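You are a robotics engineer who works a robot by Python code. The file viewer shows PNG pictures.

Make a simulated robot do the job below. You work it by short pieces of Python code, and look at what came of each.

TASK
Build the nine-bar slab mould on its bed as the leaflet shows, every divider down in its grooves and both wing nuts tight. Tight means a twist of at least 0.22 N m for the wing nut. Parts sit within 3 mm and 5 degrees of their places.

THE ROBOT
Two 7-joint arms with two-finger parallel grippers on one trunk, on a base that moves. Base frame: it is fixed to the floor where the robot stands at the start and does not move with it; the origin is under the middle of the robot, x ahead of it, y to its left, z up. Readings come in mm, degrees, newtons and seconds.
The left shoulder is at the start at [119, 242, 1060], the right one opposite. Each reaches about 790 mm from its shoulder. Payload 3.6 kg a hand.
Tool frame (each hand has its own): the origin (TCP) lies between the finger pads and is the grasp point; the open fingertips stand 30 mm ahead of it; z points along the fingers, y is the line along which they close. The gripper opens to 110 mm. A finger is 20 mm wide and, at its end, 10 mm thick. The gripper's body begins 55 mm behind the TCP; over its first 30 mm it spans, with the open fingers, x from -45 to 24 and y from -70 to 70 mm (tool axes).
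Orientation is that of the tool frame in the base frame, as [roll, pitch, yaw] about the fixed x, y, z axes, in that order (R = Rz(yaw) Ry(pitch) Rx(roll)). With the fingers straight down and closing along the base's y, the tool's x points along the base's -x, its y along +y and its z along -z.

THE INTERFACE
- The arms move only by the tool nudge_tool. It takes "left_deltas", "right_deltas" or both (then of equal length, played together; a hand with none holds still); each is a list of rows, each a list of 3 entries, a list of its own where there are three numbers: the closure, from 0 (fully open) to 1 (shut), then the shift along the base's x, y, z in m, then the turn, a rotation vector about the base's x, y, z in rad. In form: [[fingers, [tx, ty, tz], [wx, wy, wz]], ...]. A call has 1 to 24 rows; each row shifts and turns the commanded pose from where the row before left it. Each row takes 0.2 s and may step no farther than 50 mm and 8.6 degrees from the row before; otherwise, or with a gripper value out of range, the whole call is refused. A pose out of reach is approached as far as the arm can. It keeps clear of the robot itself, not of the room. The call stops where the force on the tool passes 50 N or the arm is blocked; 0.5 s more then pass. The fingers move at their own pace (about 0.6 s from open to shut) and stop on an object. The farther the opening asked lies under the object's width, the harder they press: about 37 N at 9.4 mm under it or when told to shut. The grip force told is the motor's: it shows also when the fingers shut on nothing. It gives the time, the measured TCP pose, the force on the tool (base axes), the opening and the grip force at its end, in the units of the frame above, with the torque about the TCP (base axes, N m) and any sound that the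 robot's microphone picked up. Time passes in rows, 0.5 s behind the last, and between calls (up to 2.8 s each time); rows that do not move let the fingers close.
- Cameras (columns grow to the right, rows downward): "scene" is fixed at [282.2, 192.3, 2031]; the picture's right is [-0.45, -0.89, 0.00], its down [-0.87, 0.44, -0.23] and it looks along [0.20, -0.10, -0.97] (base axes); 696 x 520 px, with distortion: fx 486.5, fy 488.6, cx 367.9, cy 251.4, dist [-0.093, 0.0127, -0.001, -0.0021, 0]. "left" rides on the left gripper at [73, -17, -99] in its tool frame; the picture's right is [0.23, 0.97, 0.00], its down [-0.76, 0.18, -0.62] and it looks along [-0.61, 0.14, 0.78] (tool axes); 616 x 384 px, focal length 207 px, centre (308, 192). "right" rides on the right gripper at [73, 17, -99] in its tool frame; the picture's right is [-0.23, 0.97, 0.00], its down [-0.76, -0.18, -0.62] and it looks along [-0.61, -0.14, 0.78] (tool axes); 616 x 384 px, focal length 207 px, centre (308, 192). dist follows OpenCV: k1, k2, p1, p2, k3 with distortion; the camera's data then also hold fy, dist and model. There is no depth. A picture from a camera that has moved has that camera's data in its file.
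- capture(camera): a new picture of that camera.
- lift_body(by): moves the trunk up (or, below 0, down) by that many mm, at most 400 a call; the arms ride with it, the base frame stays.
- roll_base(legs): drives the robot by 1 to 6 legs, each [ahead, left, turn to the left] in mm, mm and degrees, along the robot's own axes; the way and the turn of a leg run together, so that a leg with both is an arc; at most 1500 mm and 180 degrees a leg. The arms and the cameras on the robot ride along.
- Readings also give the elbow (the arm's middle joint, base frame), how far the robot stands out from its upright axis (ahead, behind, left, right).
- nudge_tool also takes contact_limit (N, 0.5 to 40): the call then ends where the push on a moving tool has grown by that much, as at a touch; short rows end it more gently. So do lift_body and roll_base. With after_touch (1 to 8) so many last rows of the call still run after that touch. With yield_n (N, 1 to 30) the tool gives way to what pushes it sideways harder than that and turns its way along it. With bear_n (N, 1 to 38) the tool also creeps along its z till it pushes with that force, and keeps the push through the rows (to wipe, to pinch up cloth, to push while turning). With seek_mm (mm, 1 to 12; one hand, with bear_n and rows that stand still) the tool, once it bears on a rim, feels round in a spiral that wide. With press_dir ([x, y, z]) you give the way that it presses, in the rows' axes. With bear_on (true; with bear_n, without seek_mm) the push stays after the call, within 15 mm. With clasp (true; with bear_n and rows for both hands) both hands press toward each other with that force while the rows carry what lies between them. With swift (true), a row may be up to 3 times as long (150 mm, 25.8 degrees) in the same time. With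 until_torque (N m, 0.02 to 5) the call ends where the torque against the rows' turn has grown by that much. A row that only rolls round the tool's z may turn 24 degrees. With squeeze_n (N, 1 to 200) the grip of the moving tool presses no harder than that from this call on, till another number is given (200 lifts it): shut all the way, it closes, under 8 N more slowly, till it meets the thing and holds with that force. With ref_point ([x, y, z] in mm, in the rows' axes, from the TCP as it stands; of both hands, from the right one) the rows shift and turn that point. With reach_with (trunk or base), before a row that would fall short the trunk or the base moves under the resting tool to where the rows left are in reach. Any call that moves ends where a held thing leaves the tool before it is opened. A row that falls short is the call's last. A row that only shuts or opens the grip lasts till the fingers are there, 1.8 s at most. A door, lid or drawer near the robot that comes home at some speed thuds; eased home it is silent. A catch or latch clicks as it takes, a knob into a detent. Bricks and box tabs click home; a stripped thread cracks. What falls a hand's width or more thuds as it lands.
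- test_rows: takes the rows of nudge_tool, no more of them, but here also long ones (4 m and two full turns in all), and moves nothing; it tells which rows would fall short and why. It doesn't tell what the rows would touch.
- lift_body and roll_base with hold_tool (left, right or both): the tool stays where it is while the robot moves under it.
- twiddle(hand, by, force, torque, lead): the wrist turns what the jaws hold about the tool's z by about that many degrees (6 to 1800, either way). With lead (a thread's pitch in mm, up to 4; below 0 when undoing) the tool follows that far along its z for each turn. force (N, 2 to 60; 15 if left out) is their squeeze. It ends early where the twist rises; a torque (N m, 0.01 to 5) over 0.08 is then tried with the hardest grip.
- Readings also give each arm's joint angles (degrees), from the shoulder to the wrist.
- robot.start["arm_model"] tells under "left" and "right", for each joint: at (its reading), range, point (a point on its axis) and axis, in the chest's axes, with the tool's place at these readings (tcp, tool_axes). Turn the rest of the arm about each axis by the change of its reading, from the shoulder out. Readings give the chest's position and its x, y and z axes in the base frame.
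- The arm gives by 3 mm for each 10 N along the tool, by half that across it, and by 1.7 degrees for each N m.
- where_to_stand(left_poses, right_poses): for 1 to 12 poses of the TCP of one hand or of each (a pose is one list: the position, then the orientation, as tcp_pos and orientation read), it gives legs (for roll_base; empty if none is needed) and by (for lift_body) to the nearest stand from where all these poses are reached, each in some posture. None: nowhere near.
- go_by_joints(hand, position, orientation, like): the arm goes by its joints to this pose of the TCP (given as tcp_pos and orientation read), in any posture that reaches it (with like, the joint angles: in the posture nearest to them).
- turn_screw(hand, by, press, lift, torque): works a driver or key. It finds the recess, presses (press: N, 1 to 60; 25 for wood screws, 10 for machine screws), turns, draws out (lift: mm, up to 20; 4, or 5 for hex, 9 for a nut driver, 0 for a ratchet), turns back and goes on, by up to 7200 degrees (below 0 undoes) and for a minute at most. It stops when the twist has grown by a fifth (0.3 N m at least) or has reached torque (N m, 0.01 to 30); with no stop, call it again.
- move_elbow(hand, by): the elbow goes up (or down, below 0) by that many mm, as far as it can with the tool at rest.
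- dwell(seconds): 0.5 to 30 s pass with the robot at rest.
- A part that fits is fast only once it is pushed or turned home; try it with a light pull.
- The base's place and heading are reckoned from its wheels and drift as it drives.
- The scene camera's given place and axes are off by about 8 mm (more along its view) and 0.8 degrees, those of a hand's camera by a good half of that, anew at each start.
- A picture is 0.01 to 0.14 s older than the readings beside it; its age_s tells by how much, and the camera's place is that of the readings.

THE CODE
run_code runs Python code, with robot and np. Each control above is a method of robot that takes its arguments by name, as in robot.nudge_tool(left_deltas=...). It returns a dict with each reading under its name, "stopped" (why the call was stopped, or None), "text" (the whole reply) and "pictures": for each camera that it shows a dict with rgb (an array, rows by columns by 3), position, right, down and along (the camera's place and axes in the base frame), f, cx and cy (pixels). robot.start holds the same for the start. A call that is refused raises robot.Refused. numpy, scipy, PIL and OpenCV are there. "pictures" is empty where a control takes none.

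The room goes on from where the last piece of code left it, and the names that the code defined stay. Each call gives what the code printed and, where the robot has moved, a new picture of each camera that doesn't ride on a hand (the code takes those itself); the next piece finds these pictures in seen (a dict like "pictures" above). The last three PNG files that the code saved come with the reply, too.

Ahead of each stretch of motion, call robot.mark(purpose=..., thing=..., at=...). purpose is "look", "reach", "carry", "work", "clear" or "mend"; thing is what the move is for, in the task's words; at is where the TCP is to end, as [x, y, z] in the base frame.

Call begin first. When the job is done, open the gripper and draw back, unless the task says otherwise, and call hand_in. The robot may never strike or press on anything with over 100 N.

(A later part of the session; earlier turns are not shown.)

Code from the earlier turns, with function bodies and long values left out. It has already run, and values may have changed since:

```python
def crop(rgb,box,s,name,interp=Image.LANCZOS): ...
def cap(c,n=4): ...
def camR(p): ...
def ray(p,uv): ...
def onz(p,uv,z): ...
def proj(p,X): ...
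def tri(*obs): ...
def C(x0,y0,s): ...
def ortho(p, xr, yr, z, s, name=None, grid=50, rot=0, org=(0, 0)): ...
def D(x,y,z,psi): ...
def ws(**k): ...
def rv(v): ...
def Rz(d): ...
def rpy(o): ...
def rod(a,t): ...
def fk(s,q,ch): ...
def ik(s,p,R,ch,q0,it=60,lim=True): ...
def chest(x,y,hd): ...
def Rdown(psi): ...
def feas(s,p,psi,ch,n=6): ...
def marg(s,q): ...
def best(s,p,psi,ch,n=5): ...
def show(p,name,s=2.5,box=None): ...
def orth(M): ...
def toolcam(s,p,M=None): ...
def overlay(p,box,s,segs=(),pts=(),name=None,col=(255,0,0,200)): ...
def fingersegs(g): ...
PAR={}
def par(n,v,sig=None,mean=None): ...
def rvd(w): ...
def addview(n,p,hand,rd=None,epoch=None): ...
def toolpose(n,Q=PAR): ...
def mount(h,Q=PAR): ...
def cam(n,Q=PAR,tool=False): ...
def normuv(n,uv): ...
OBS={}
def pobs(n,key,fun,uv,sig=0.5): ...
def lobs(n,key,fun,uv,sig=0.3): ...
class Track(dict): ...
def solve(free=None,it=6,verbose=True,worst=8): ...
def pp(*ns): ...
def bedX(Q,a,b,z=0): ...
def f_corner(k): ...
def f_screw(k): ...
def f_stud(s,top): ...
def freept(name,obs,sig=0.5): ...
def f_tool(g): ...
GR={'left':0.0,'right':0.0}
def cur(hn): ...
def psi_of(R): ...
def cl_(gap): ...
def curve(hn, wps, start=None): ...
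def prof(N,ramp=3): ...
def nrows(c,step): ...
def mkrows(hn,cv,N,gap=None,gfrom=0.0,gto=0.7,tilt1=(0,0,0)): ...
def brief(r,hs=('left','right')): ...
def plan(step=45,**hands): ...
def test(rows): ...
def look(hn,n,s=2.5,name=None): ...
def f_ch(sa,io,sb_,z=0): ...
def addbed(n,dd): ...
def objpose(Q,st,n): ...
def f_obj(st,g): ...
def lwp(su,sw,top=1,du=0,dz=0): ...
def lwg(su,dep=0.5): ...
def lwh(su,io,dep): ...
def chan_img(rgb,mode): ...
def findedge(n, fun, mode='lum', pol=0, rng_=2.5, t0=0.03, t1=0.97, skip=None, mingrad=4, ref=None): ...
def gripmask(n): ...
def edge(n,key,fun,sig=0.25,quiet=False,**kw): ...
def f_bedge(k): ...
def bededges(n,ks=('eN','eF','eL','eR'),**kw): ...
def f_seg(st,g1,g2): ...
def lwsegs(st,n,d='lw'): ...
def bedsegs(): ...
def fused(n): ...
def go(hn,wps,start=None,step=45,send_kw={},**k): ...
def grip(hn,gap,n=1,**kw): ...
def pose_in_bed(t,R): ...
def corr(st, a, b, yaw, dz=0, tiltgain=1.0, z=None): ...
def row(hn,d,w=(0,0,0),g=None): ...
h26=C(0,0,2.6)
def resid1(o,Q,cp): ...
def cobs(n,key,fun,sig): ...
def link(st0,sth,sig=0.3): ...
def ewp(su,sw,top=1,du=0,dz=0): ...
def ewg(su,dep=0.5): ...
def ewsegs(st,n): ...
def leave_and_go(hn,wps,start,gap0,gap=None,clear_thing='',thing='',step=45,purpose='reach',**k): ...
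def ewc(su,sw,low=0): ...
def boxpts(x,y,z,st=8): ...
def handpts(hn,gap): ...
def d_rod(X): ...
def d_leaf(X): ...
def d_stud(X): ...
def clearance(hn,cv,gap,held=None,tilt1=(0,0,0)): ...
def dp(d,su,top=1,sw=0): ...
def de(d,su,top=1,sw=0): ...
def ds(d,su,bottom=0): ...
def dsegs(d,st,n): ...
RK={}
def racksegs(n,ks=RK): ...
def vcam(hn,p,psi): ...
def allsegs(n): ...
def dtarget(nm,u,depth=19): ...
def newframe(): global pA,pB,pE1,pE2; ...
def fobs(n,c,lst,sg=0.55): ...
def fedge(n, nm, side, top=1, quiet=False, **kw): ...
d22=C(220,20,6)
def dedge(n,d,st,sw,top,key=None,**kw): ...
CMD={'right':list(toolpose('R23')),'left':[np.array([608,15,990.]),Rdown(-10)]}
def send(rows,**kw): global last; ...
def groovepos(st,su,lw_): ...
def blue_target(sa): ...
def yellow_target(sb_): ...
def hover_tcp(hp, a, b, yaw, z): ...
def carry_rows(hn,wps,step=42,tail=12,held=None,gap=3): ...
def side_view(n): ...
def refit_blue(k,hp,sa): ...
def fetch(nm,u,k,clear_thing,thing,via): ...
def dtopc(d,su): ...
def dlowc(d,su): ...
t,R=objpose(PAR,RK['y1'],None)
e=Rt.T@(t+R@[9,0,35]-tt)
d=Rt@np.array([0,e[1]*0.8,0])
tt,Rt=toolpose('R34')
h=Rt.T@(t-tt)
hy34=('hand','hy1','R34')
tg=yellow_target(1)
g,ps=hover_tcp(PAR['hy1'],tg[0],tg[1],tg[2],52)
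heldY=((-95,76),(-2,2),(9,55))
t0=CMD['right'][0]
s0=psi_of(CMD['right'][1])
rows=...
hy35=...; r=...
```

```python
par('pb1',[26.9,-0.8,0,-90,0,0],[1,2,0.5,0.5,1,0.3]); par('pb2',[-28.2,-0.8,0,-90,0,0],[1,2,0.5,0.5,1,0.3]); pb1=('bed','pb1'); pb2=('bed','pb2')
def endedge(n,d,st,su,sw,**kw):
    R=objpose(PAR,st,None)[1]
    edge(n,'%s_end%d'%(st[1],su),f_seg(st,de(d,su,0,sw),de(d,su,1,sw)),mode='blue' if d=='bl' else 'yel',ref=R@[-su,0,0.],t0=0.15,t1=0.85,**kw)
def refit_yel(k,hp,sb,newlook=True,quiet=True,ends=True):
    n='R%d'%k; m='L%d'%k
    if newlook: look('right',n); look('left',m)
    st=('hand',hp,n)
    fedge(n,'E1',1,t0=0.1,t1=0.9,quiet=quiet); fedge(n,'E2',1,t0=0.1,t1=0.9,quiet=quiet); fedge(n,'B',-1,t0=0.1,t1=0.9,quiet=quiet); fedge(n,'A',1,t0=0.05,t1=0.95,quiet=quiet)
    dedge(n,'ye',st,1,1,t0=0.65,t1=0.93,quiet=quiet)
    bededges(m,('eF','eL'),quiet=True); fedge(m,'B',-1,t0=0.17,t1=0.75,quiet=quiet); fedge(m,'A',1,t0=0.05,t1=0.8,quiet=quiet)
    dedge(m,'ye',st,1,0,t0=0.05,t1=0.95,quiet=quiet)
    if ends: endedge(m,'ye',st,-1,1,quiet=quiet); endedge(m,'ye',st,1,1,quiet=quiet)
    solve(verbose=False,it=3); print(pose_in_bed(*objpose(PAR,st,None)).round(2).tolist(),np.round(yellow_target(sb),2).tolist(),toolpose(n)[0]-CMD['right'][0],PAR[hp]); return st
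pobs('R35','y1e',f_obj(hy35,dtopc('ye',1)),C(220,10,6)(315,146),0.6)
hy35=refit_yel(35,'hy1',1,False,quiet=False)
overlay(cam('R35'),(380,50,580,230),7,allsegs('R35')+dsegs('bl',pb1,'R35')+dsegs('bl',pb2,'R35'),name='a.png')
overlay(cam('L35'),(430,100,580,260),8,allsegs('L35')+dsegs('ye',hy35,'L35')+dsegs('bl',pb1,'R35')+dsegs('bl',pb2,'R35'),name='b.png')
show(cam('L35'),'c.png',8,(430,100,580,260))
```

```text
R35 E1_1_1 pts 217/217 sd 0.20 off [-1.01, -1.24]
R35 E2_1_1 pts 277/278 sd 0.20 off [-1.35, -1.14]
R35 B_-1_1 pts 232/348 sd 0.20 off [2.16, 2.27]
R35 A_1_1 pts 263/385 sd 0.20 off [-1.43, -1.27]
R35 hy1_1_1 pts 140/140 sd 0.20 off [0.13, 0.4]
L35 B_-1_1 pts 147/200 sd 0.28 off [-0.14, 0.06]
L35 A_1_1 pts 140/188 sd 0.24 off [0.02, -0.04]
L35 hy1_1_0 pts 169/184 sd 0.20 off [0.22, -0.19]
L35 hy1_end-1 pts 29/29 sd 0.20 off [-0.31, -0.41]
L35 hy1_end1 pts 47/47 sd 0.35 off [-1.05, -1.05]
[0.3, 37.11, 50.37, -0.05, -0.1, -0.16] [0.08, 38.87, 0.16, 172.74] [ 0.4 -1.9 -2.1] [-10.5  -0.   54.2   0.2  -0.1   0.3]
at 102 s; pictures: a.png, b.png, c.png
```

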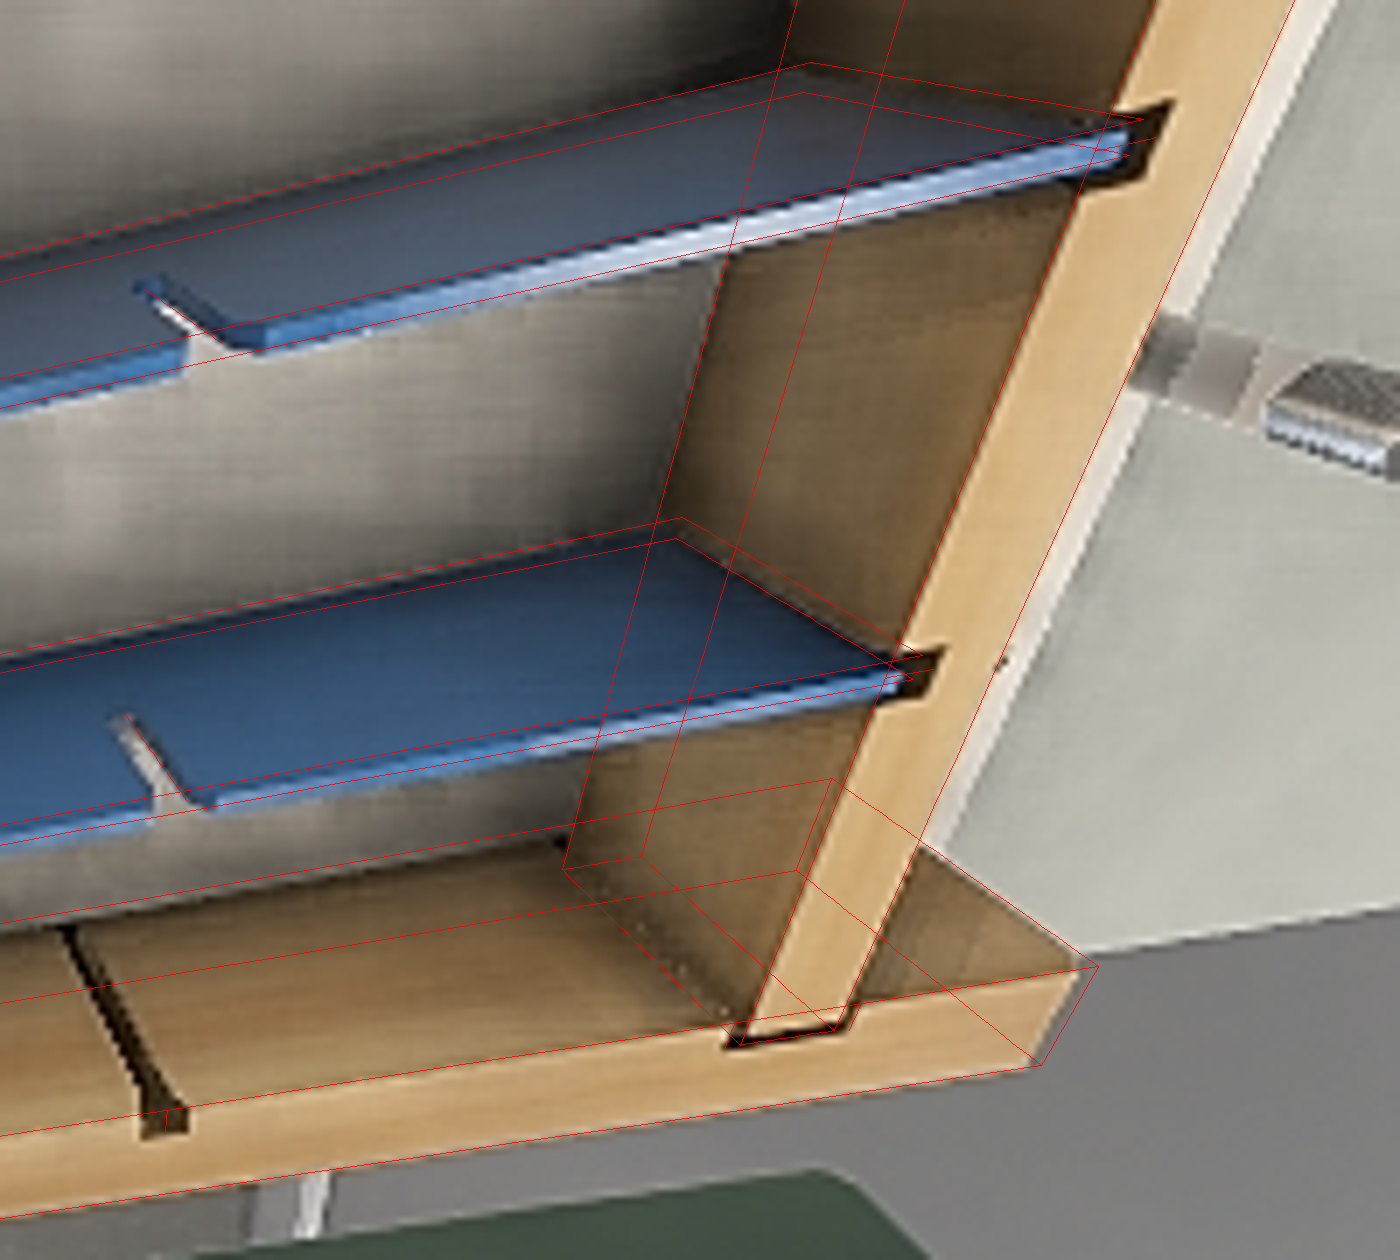

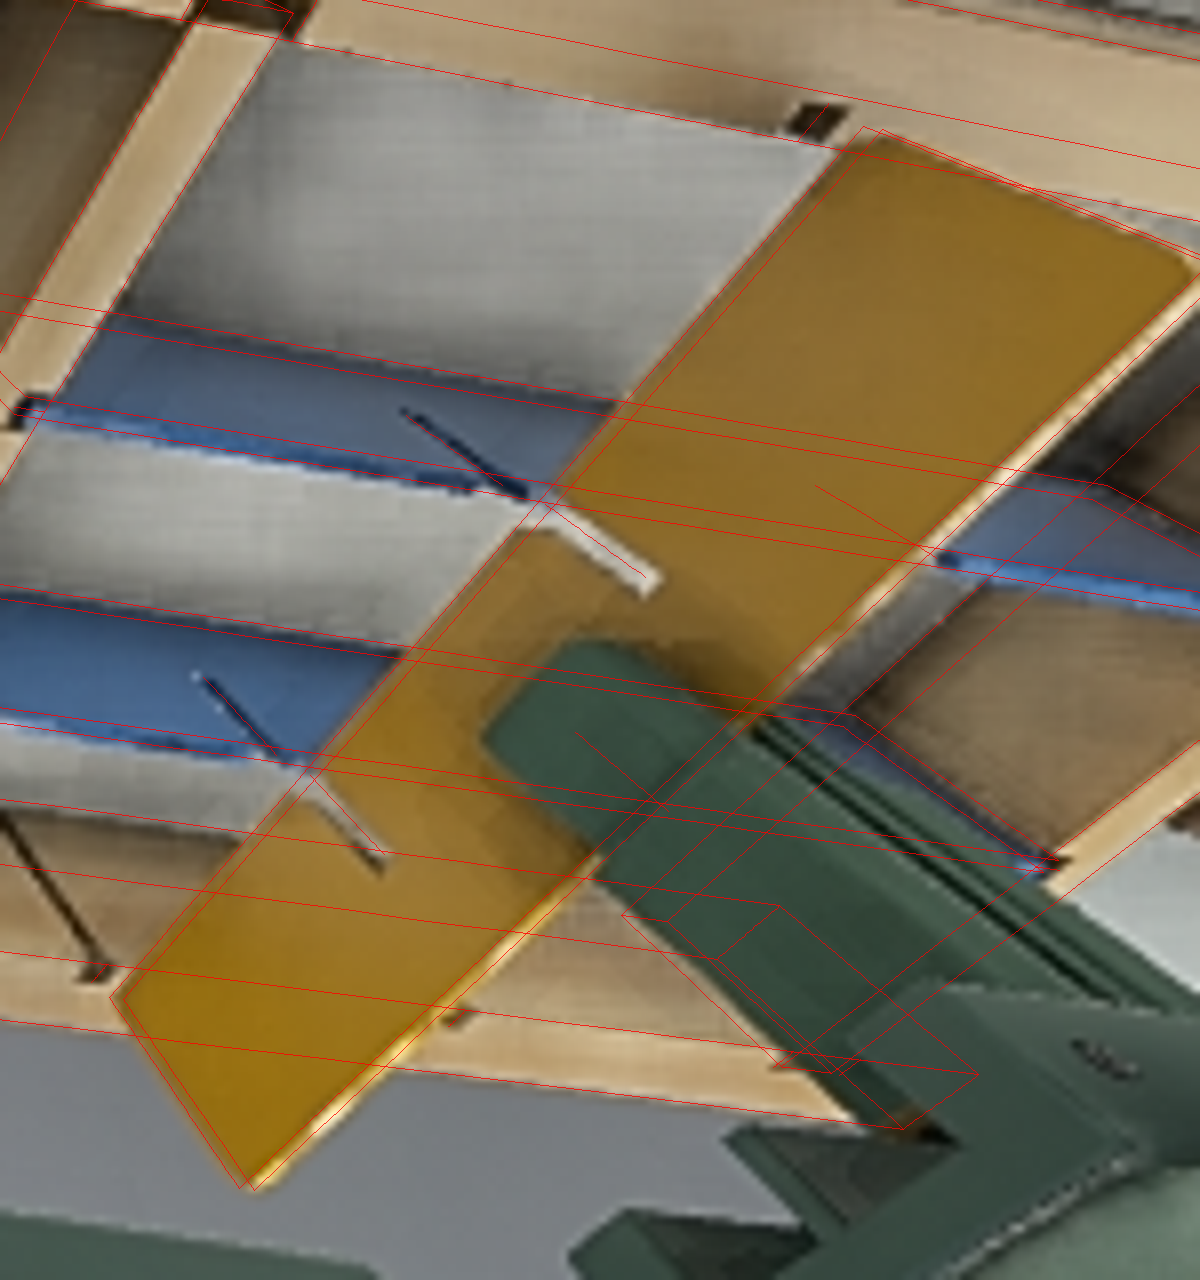

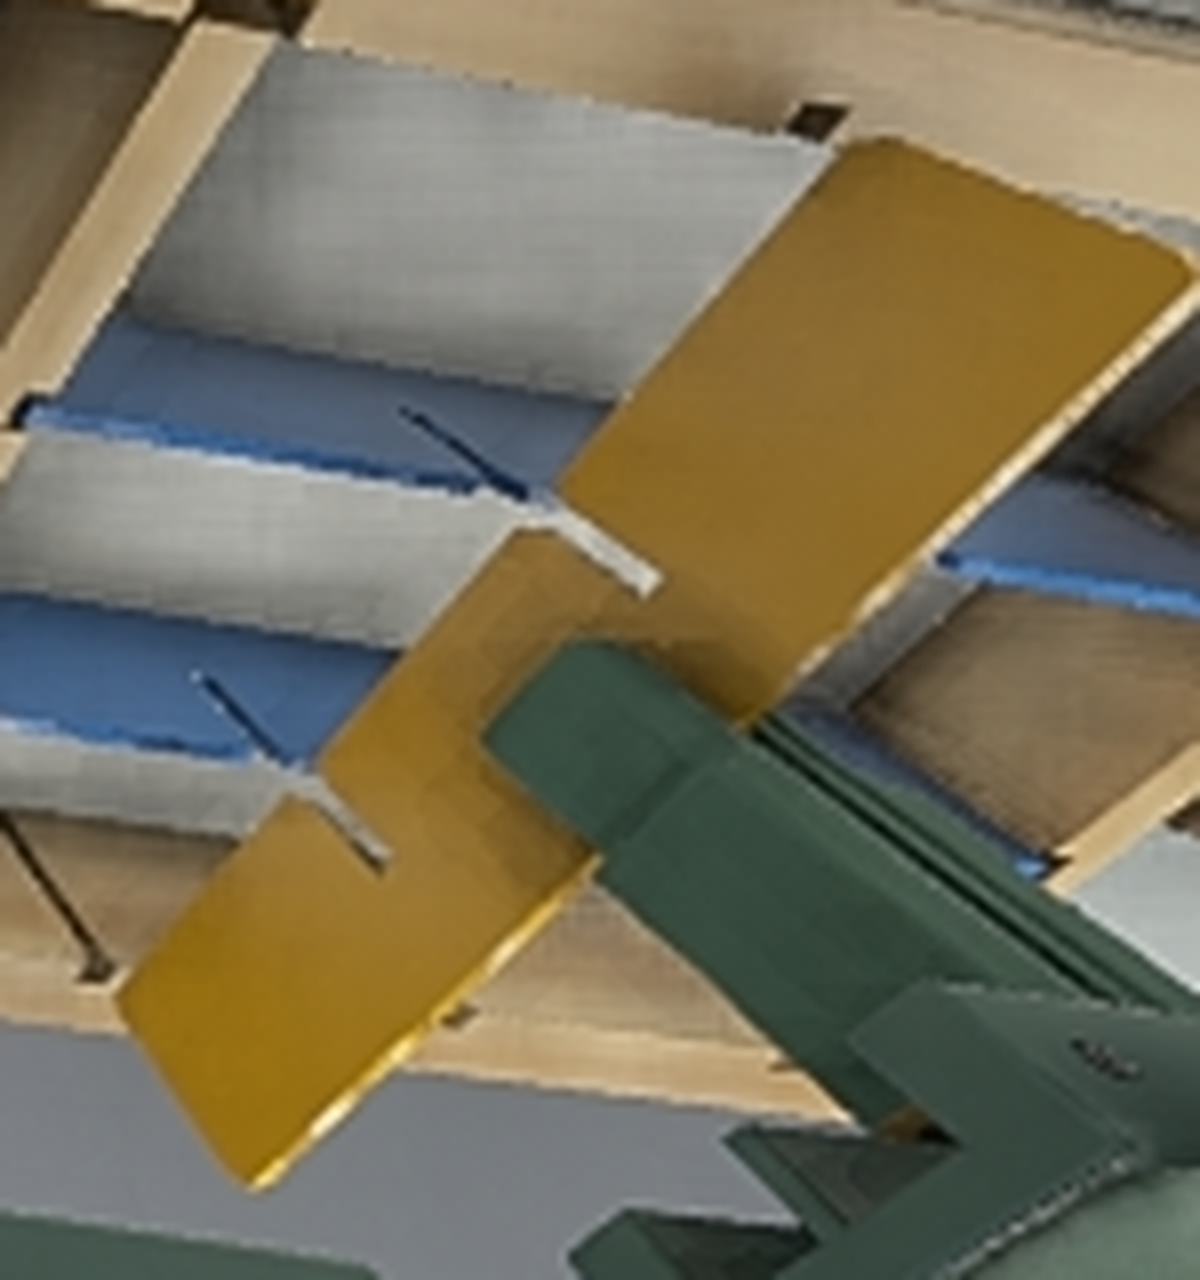

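```python
OBS.pop(('R35','B_-1_1'),None)
def refit_yel(k,hp,sb,newlook=True,quiet=True,ends=True):
    n='R%d'%k; m='L%d'%k
    if newlook: look('right',n); look('left',m)
    st=('hand',hp,n)
    fedge(n,'E1',1,t0=0.1,t1=0.9,quiet=quiet); fedge(n,'E2',1,t0=0.1,t1=0.9,quiet=quiet); fedge(n,'B',1,t0=0.1,t1=0.9,quiet=quiet); fedge(n,'A',1,t0=0.05,t1=0.95,quiet=quiet)
    dedge(n,'ye',st,1,1,t0=0.65,t1=0.93,quiet=quiet)
    bededges(m,('eF','eL'),quiet=True); fedge(m,'B',-1,t0=0.17,t1=0.75,quiet=quiet); fedge(m,'A',1,t0=0.05,t1=0.8,quiet=quiet)
    if ends: dedge(m,'ye',st,1,0,t0=0.05,t1=0.95,quiet=quiet); endedge(m,'ye',st,-1,1,quiet=quiet); endedge(m,'ye',st,1,1,quiet=quiet)
    solve(verbose=False,it=3); print(pose_in_bed(*objpose(PAR,st,None)).round(2).tolist(),np.round(yellow_target(sb),2).tolist(),toolpose(n)[0]-CMD['right'][0],PAR[hp]); return st
hy35=refit_yel(35,'hy1',1,False)
tg=yellow_target(1)
d,w=corr(hy35,tg[0],tg[1],tg[2],dz=-2.5,tiltgain=0.5); d[:2]*=0.65; w=w*0.6; print(d,np.degrees(w))
robot.mark(purpose='carry',thing='yellow cross divider',at=[round(float(x)) for x in (CMD['right'][0]+d+[0,0,-49])])
r=send({'right':[row('right',d*0.6,w*0.6),row('right',d*0.4,w*0.4)]},contact_limit=8)
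hy36=refit_yel(36,'hy1',1)
overlay(cam('R36'),(220,10,420,210),6,allsegs('R36')+dsegs('ye',hy36,'R36'),name='a.png')
show(cam('L36'),'c.png',8,(430,100,580,260))
```

```text
[0.38, 37.17, 50.47, -0.07, -0.09, -0.12] [0.04, 38.85, 0.16, 172.71] [ 0.6 -1.8 -1.9] [-10.6  -0.   54.2   0.2  -0.1   0.3]
[-0.   1.1 -2.5] [0.  0.  0.1]
t 102.3 stopped: None
right [542.5, -218.3, 921.6] [-180.0, 0.2, -6.9] F [-0.1, 0.3, -0.2] T [-0.01, -0.01, -0.02] gap 1.7 36.7 
     q [110.9, 7.0, -85.6, 98.5, -123.0, 115.7, 29.6] elb [379.5, -457.5, 1087.1]
  | right joints allow a turn about the tool's z of: [160.0, -210.0]
chest [222.6, -71.6, 1063.9] [137.4, -20.9, -30.5]
right meas-cmd [ 0.5 -0.7 -1.8] [-0.01, 0.17, 0.13]
[0.16, 39.22, 47.07, 0.37, -0.08, -0.04] [0.02, 38.83, 0.17, 172.73] [ 0.7 -0.8 -2.7] [-10.6  -0.   54.3   0.2  -0.1   0.2]
at 102 s; pictures: scene, a.png, c.png
```

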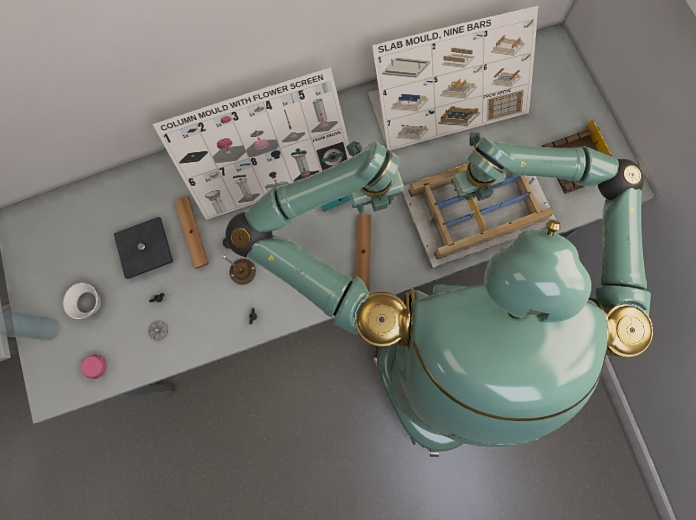

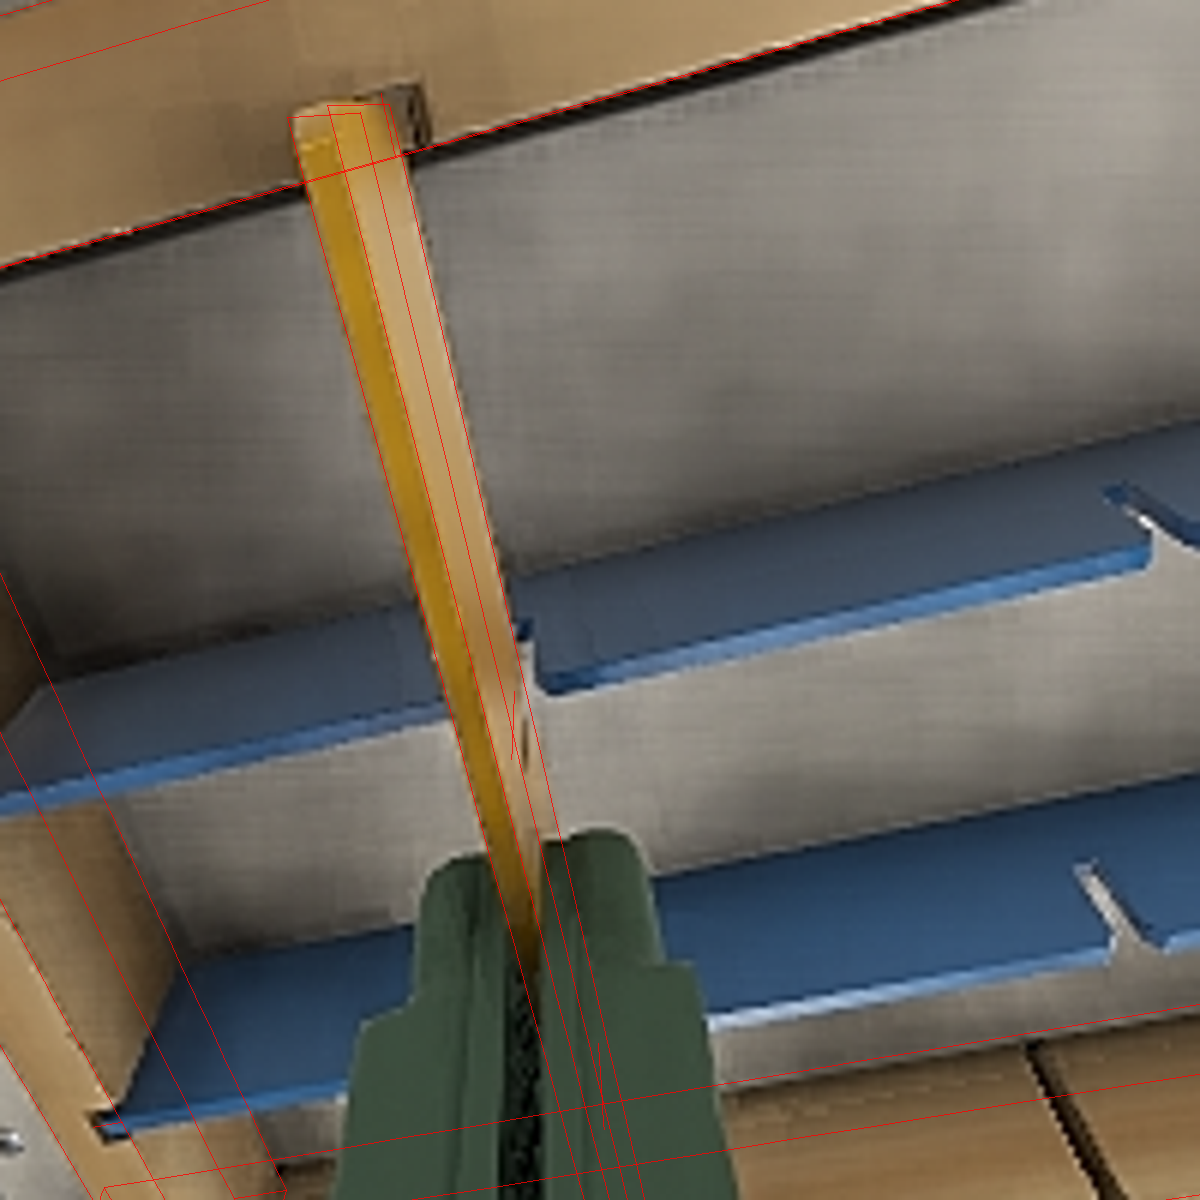

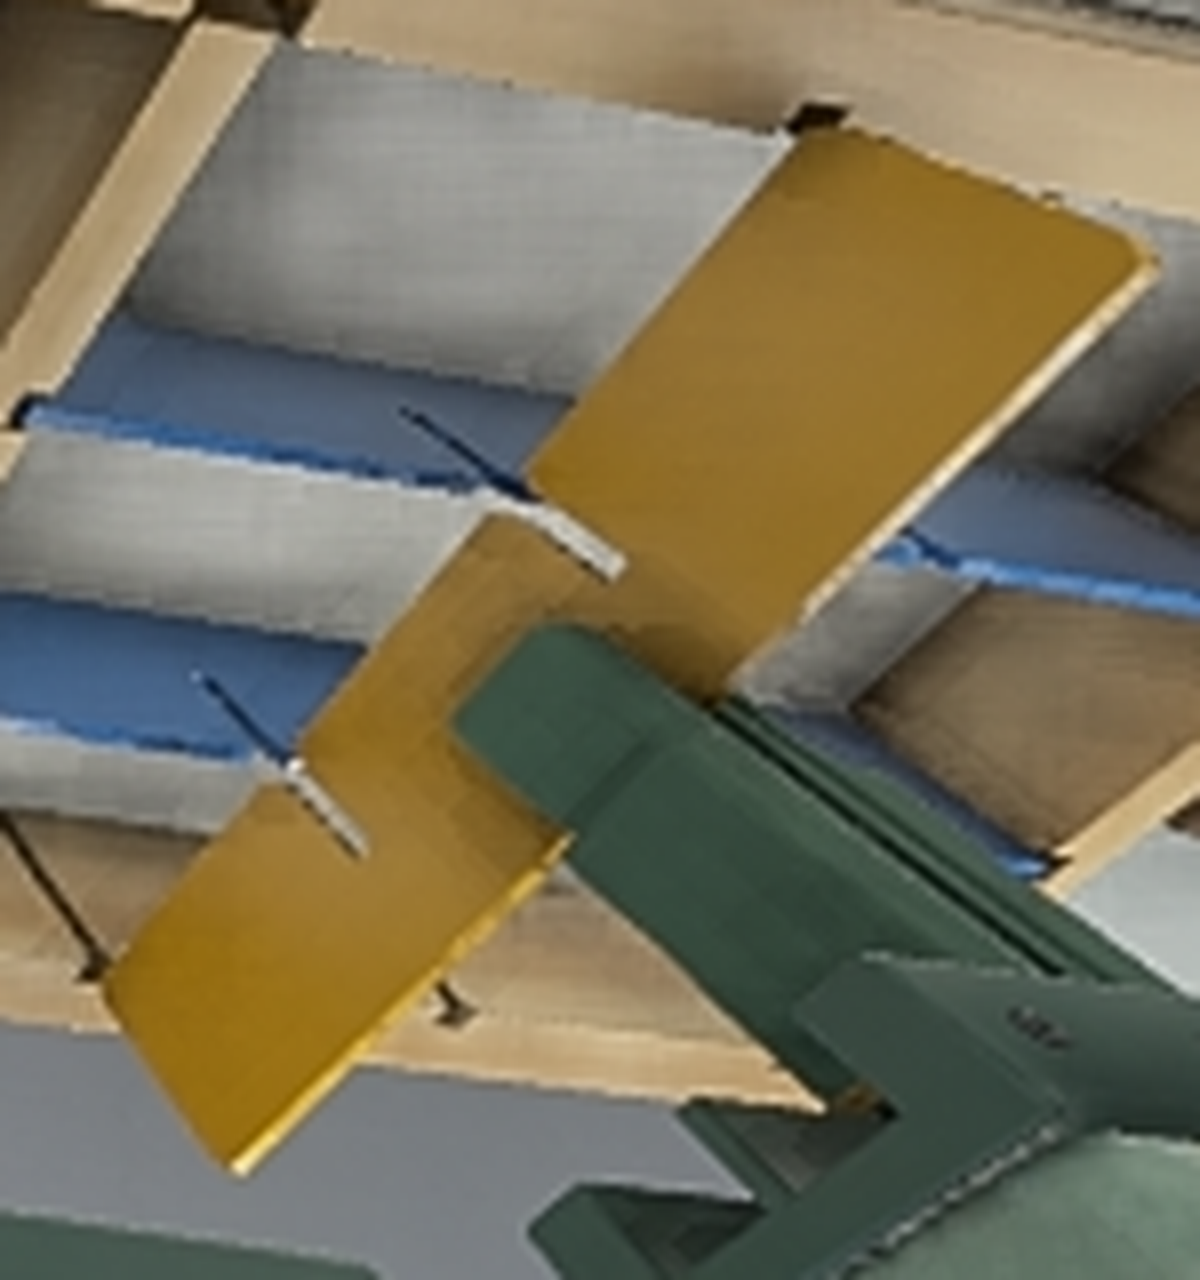

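```python
tg=yellow_target(1)
d,w=corr(hy36,tg[0],tg[1],tg[2],dz=-1.5,tiltgain=0.5); d[:2]*=1.0; w=w*0.6; print(d,np.degrees(w))
rows=[row('right',d,w)]+[row('right',[0,0,-2.5])]*3+[row('right',[0,0,-5])]*7+[row('right',[0,0,-3])]*4
r=send({'right':rows},contact_limit=8)
hy37=refit_yel(37,'hy1',1,ends=False)
overlay(cam('R37'),(220,10,420,210),6,allsegs('R37')+dsegs('ye',hy37,'R37'),name='a.png')
show(cam('L37'),'c.png',6,(370,60,570,260))
```

```text
[-0.2 -0.4 -1.5] [ 0.   0.  -0.1]
t 105.9 stopped: stopped in row 15 (right hand): the force on the tool changed by as much as was asked; the commanded pose now lies on the row's line, as far along as the tool got
right [544.3, -219.0, 873.5] [-180.0, 0.1, -6.9] F [-1.8, 0.0, 1.4] T [-0.02, -0.01, -0.04] gap 1.7 37.2 
     q [104.9, 7.1, -87.9, 98.9, -127.6, 112.5, 31.2] elb [378.8, -459.8, 1052.3]
  | right joints allow a turn about the tool's z of: [160.0, -210.0]
  | stopped in row 15 (right hand): the force on the tool changed by as much as was asked; the commanded pose now lies on the row's line, as far along as the tool got
chest [222.1, -70.8, 1065.5] [137.4, -20.9, -30.5]
right meas-cmd [ 2.5 -1.   0. ] [-0.04, 0.06, 0.24]
[1.16, 39.22, 0.21, 0.39, -0.11, -0.11] [0.06, 38.83, 0.17, 172.72] [ 1.9 -0.5  0.4] [-10.6  -0.1  54.3   0.1  -0.1   0.2]
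at 106 s; pictures: scene, a.png, c.png
```

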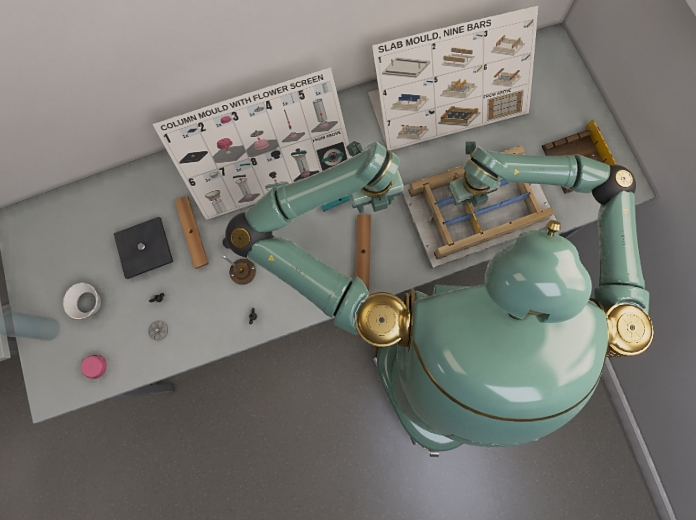

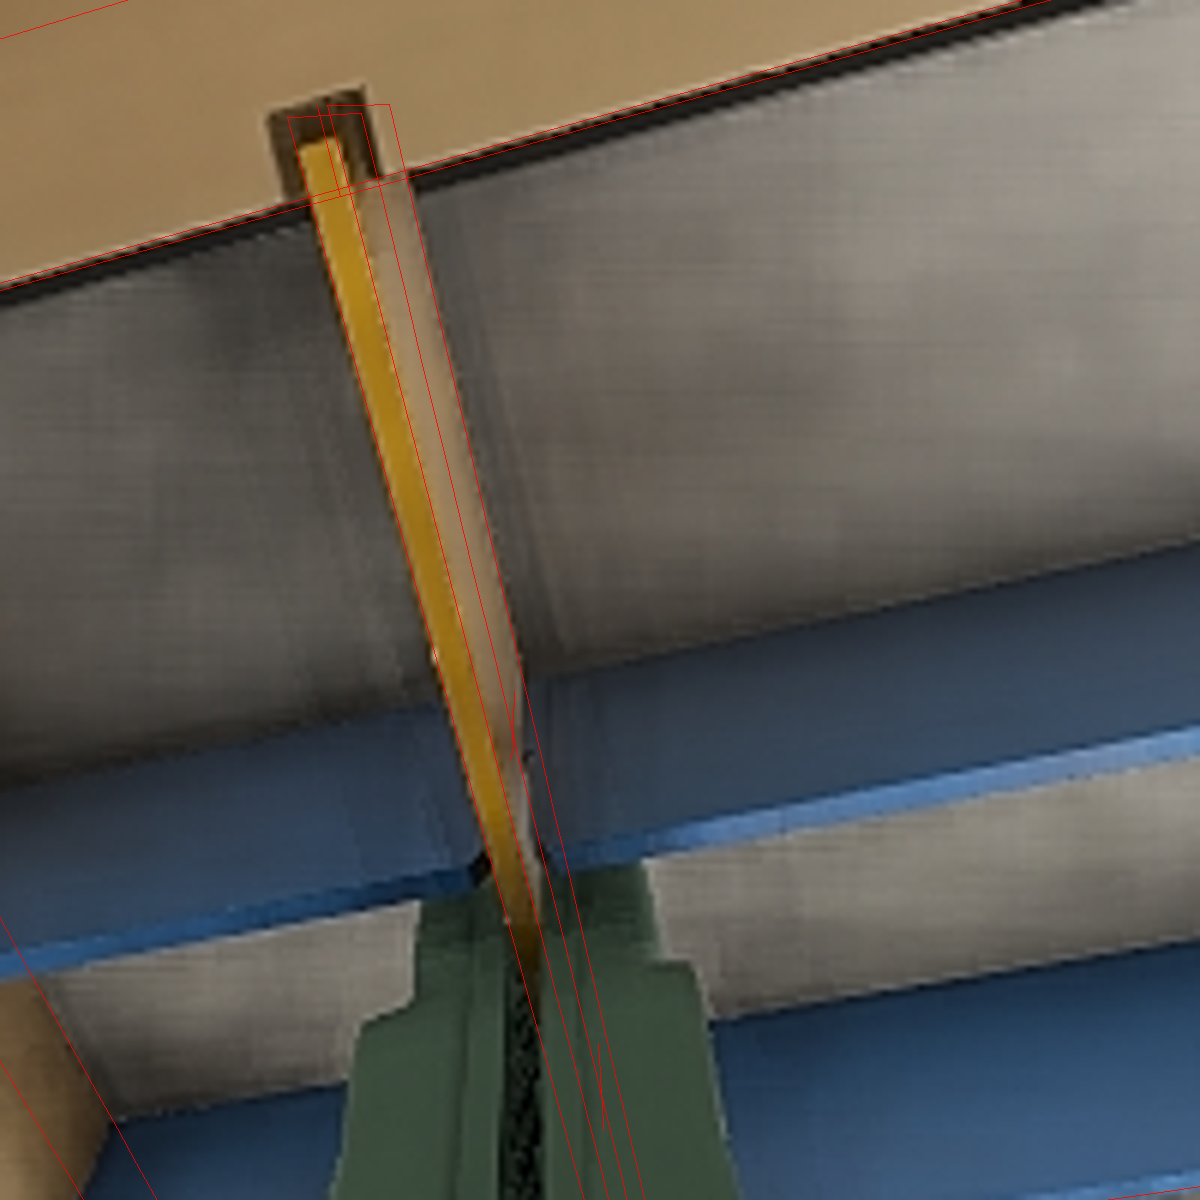

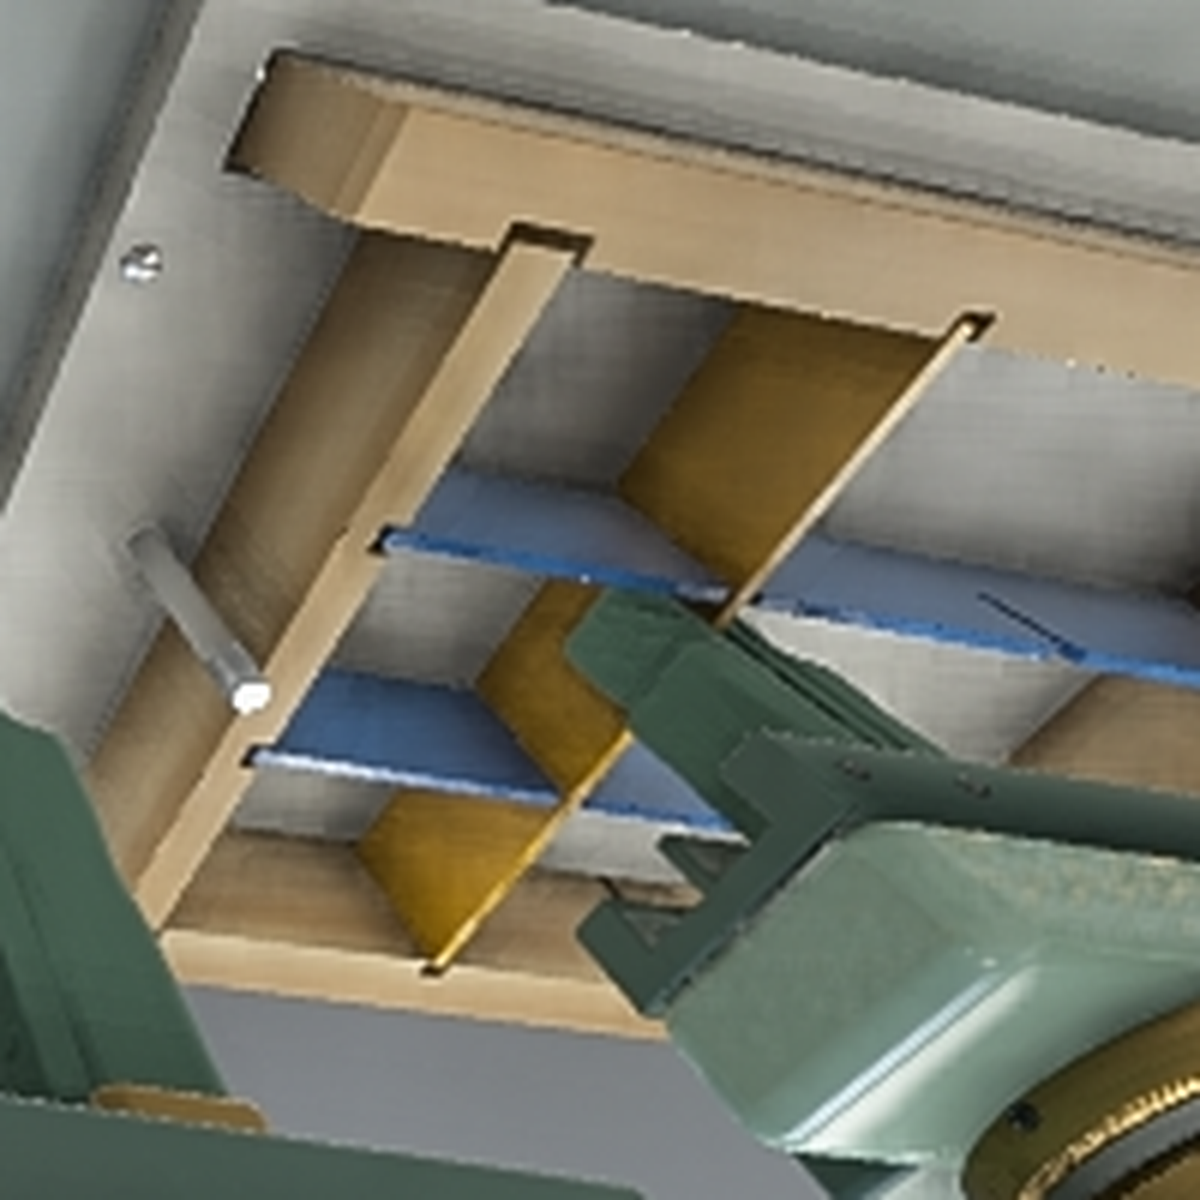

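```python
for uv in [(1297,565),(1565,10),(1330,560),(1598,30)]: print(onz(cam('R33'),h26(*uv),802))
look('scene','S37')
for uv in [(603,372),(690,520),(615,365),(696,505)]: print('floor',onz(cam('S37'),uv,0),onz(cam('S37'),uv,80))
for uv in [(655,197),(565,28)]: print('table',onz(cam('S37'),uv,802))
show(cam('S37'),'a.png',4,(480,0,696,300))
show(cam('S37'),'b.png',4,(480,280,696,520))
```

```text
[ 372.9 -725.4  802. ]
[ 546.3 -746.8  802. ]
[ 371.6 -737.5  802. ]
[ 539.7 -755.2  802. ]
floor [-181.6 -663.6    0. ] [-163.3 -629.7   80. ]
floor [-866.4 -679.8   -0. ] [-821.2 -645.3   80. ]
floor [-182.6 -725.3    0. ] [-164.3 -689.    80. ]
floor [-830.7 -733.8    0. ] [-786.9 -697.1   80. ]
table [ 323.3 -718.3  802. ]
table [ 896.3 -793.1  802. ]
at 106 s; pictures: a.png, b.png
```

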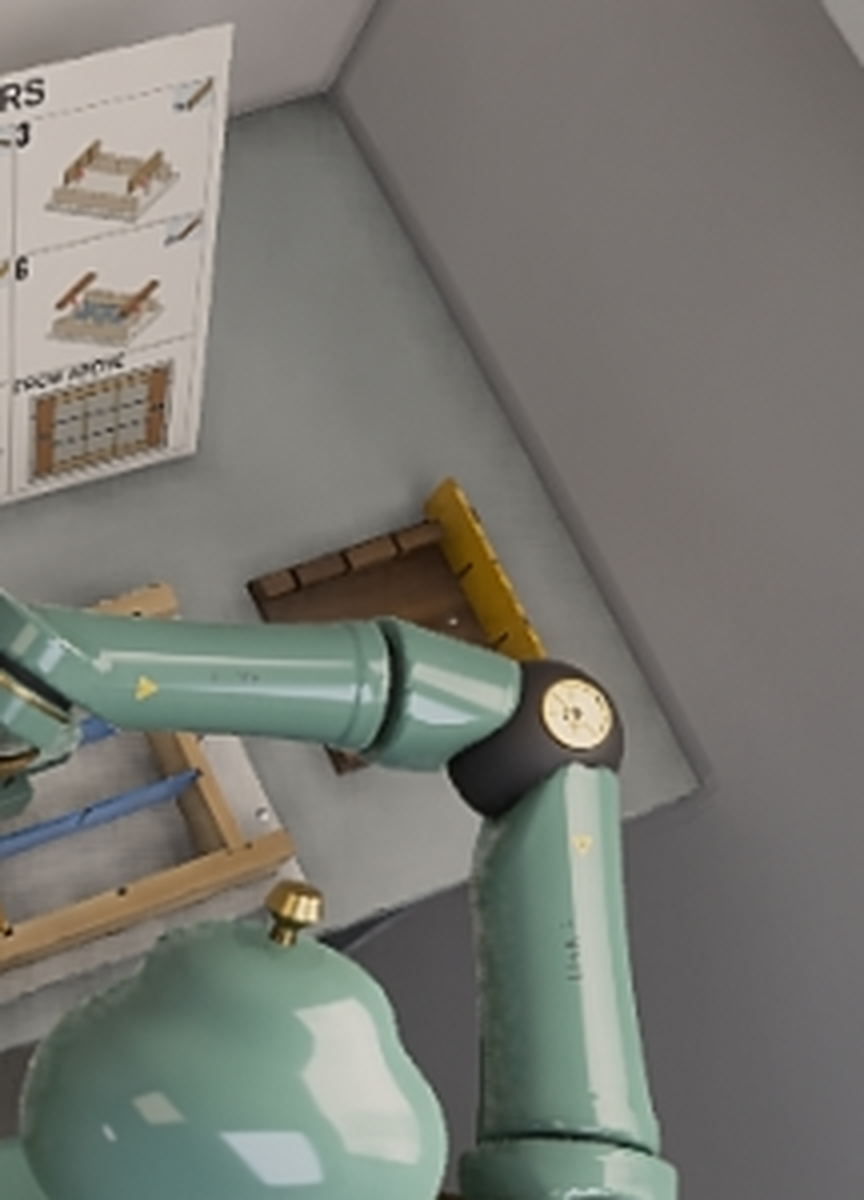

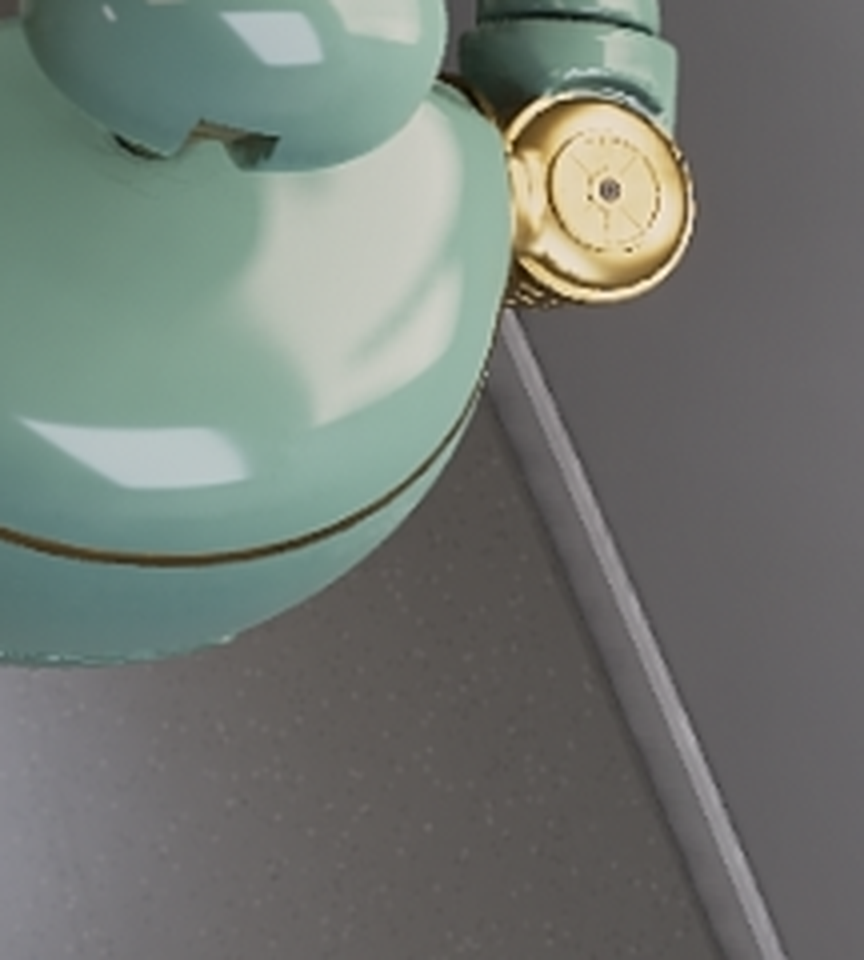

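```python
def fetch(nm,u,k,clear_thing,thing,via,off=(0,0,0)):
    g,yb=dtarget(nm,u); g=g+off; t0=CMD['right'][0]; s0=psi_of(CMD['right'][1])
    gg=GR['right']; GR['right']=cl_(18)
    cv=curve('right',[(t0[0],t0[1],912,s0)]+via+[(g[0],g[1],912,yb),(g[0],g[1],g[2]+14,yb)],CMD['right']); clearance('right',cv,20)
    rows=[row('right',[0,0,0])]+mkrows('right',cv,nrows(cv[1],42))+[row('right',[0,0,-14*f]) for f in (0.45,0.35,0.2)]; GR['right']=gg
    r=test({'right':rows})
    if 'every row' not in r['text']: return
    robot.mark(purpose='clear',thing=clear_thing,at=[round(t0[0]),round(t0[1]),915]); r=send({'right':rows[:1]})
    robot.mark(purpose='reach',thing=thing,at=g.round().tolist()); r=send({'right':rows[1:]})
    n='R%d'%k; look('right',n); look('left','L%d'%k); d='bl' if nm[0]=='b' else 'ye'
    dedge(n,d,RK[nm],1,1,t0=0.6 if d=='bl' else 0.35,t1=0.97,rng_=4)
    solve(verbose=False,it=3); t,R=objpose(PAR,RK[nm],None); tt,Rt=toolpose(n); e=Rt.T@(t+R@[u,0,35]-tt); print('in tool',e,psi_of(Rt)-psi_of(R))
    overlay(cam(n),(220,20,420,260),6,racksegs(n,[nm]),name='a.png'); return e,Rt,psi_of(R)-psi_of(Rt)
res=fetch('y2',9,38,'yellow cross divider','yellow cross divider',[(537,-270,935,-7.1),(526,-400,945,-7.1),(517,-595,935,-7.1)],off=(-1.5,1.5,1))
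overlay(cam('L38'),(370,60,570,260),6,allsegs('L38'),name='c.png')
```

```text
{'rod': (520, [542.0, -218.0, 910.0, -7.0]), 'leaf': (178, [542.0, -218.0, 874.0, -7.0]), 'stud': (29, [528.0, -376.0, 945.0, -7.0])}
19 rows: every row is in reach
t 106.6 stopped: None
right [544.2, -218.9, 873.7] [-180.0, 0.1, -6.9] F [-0.3, 0.6, -1.0] T [0.0, -0.01, 0.02] gap 17.9 0.1 
     q [104.9, 7.3, -88.0, 99.0, -127.6, 112.5, 31.1] elb [378.8, -459.8, 1052.3]
  | right joints allow a turn about the tool's z of: [160.0, -210.0]
chest [222.5, -70.9, 1065.5] [137.4, -20.9, -30.5]
right meas-cmd [ 2.4 -0.9  0.2] [-0.04, 0.06, 0.24]
t 110.5 stopped: None
right [514.2, -643.7, 866.4] [-180.0, 0.1, -6.9] F [-0.1, 0.6, 0.2] T [0.01, 0.01, -0.02] gap 17.9 0.0 
     q [110.2, 42.8, -98.1, 67.0, -118.0, 104.4, -32.8] elb [231.3, -578.5, 1074.1]
  | right joints allow a turn about the tool's z of: [220.0, -140.0]
chest [222.4, -71.1, 1065.5] [137.4, -20.9, -30.5]
right meas-cmd [ 2.2 -3.2 -0.5] [0.01, 0.1, 0.19]
R38 r_y2_1_1 pts 238/259 sd 0.20 off [1.51, 2.52]
in tool [-0.5 -0.3 20.9] 0.29310355444065284
at 111 s; pictures: scene, a.png, c.png
```

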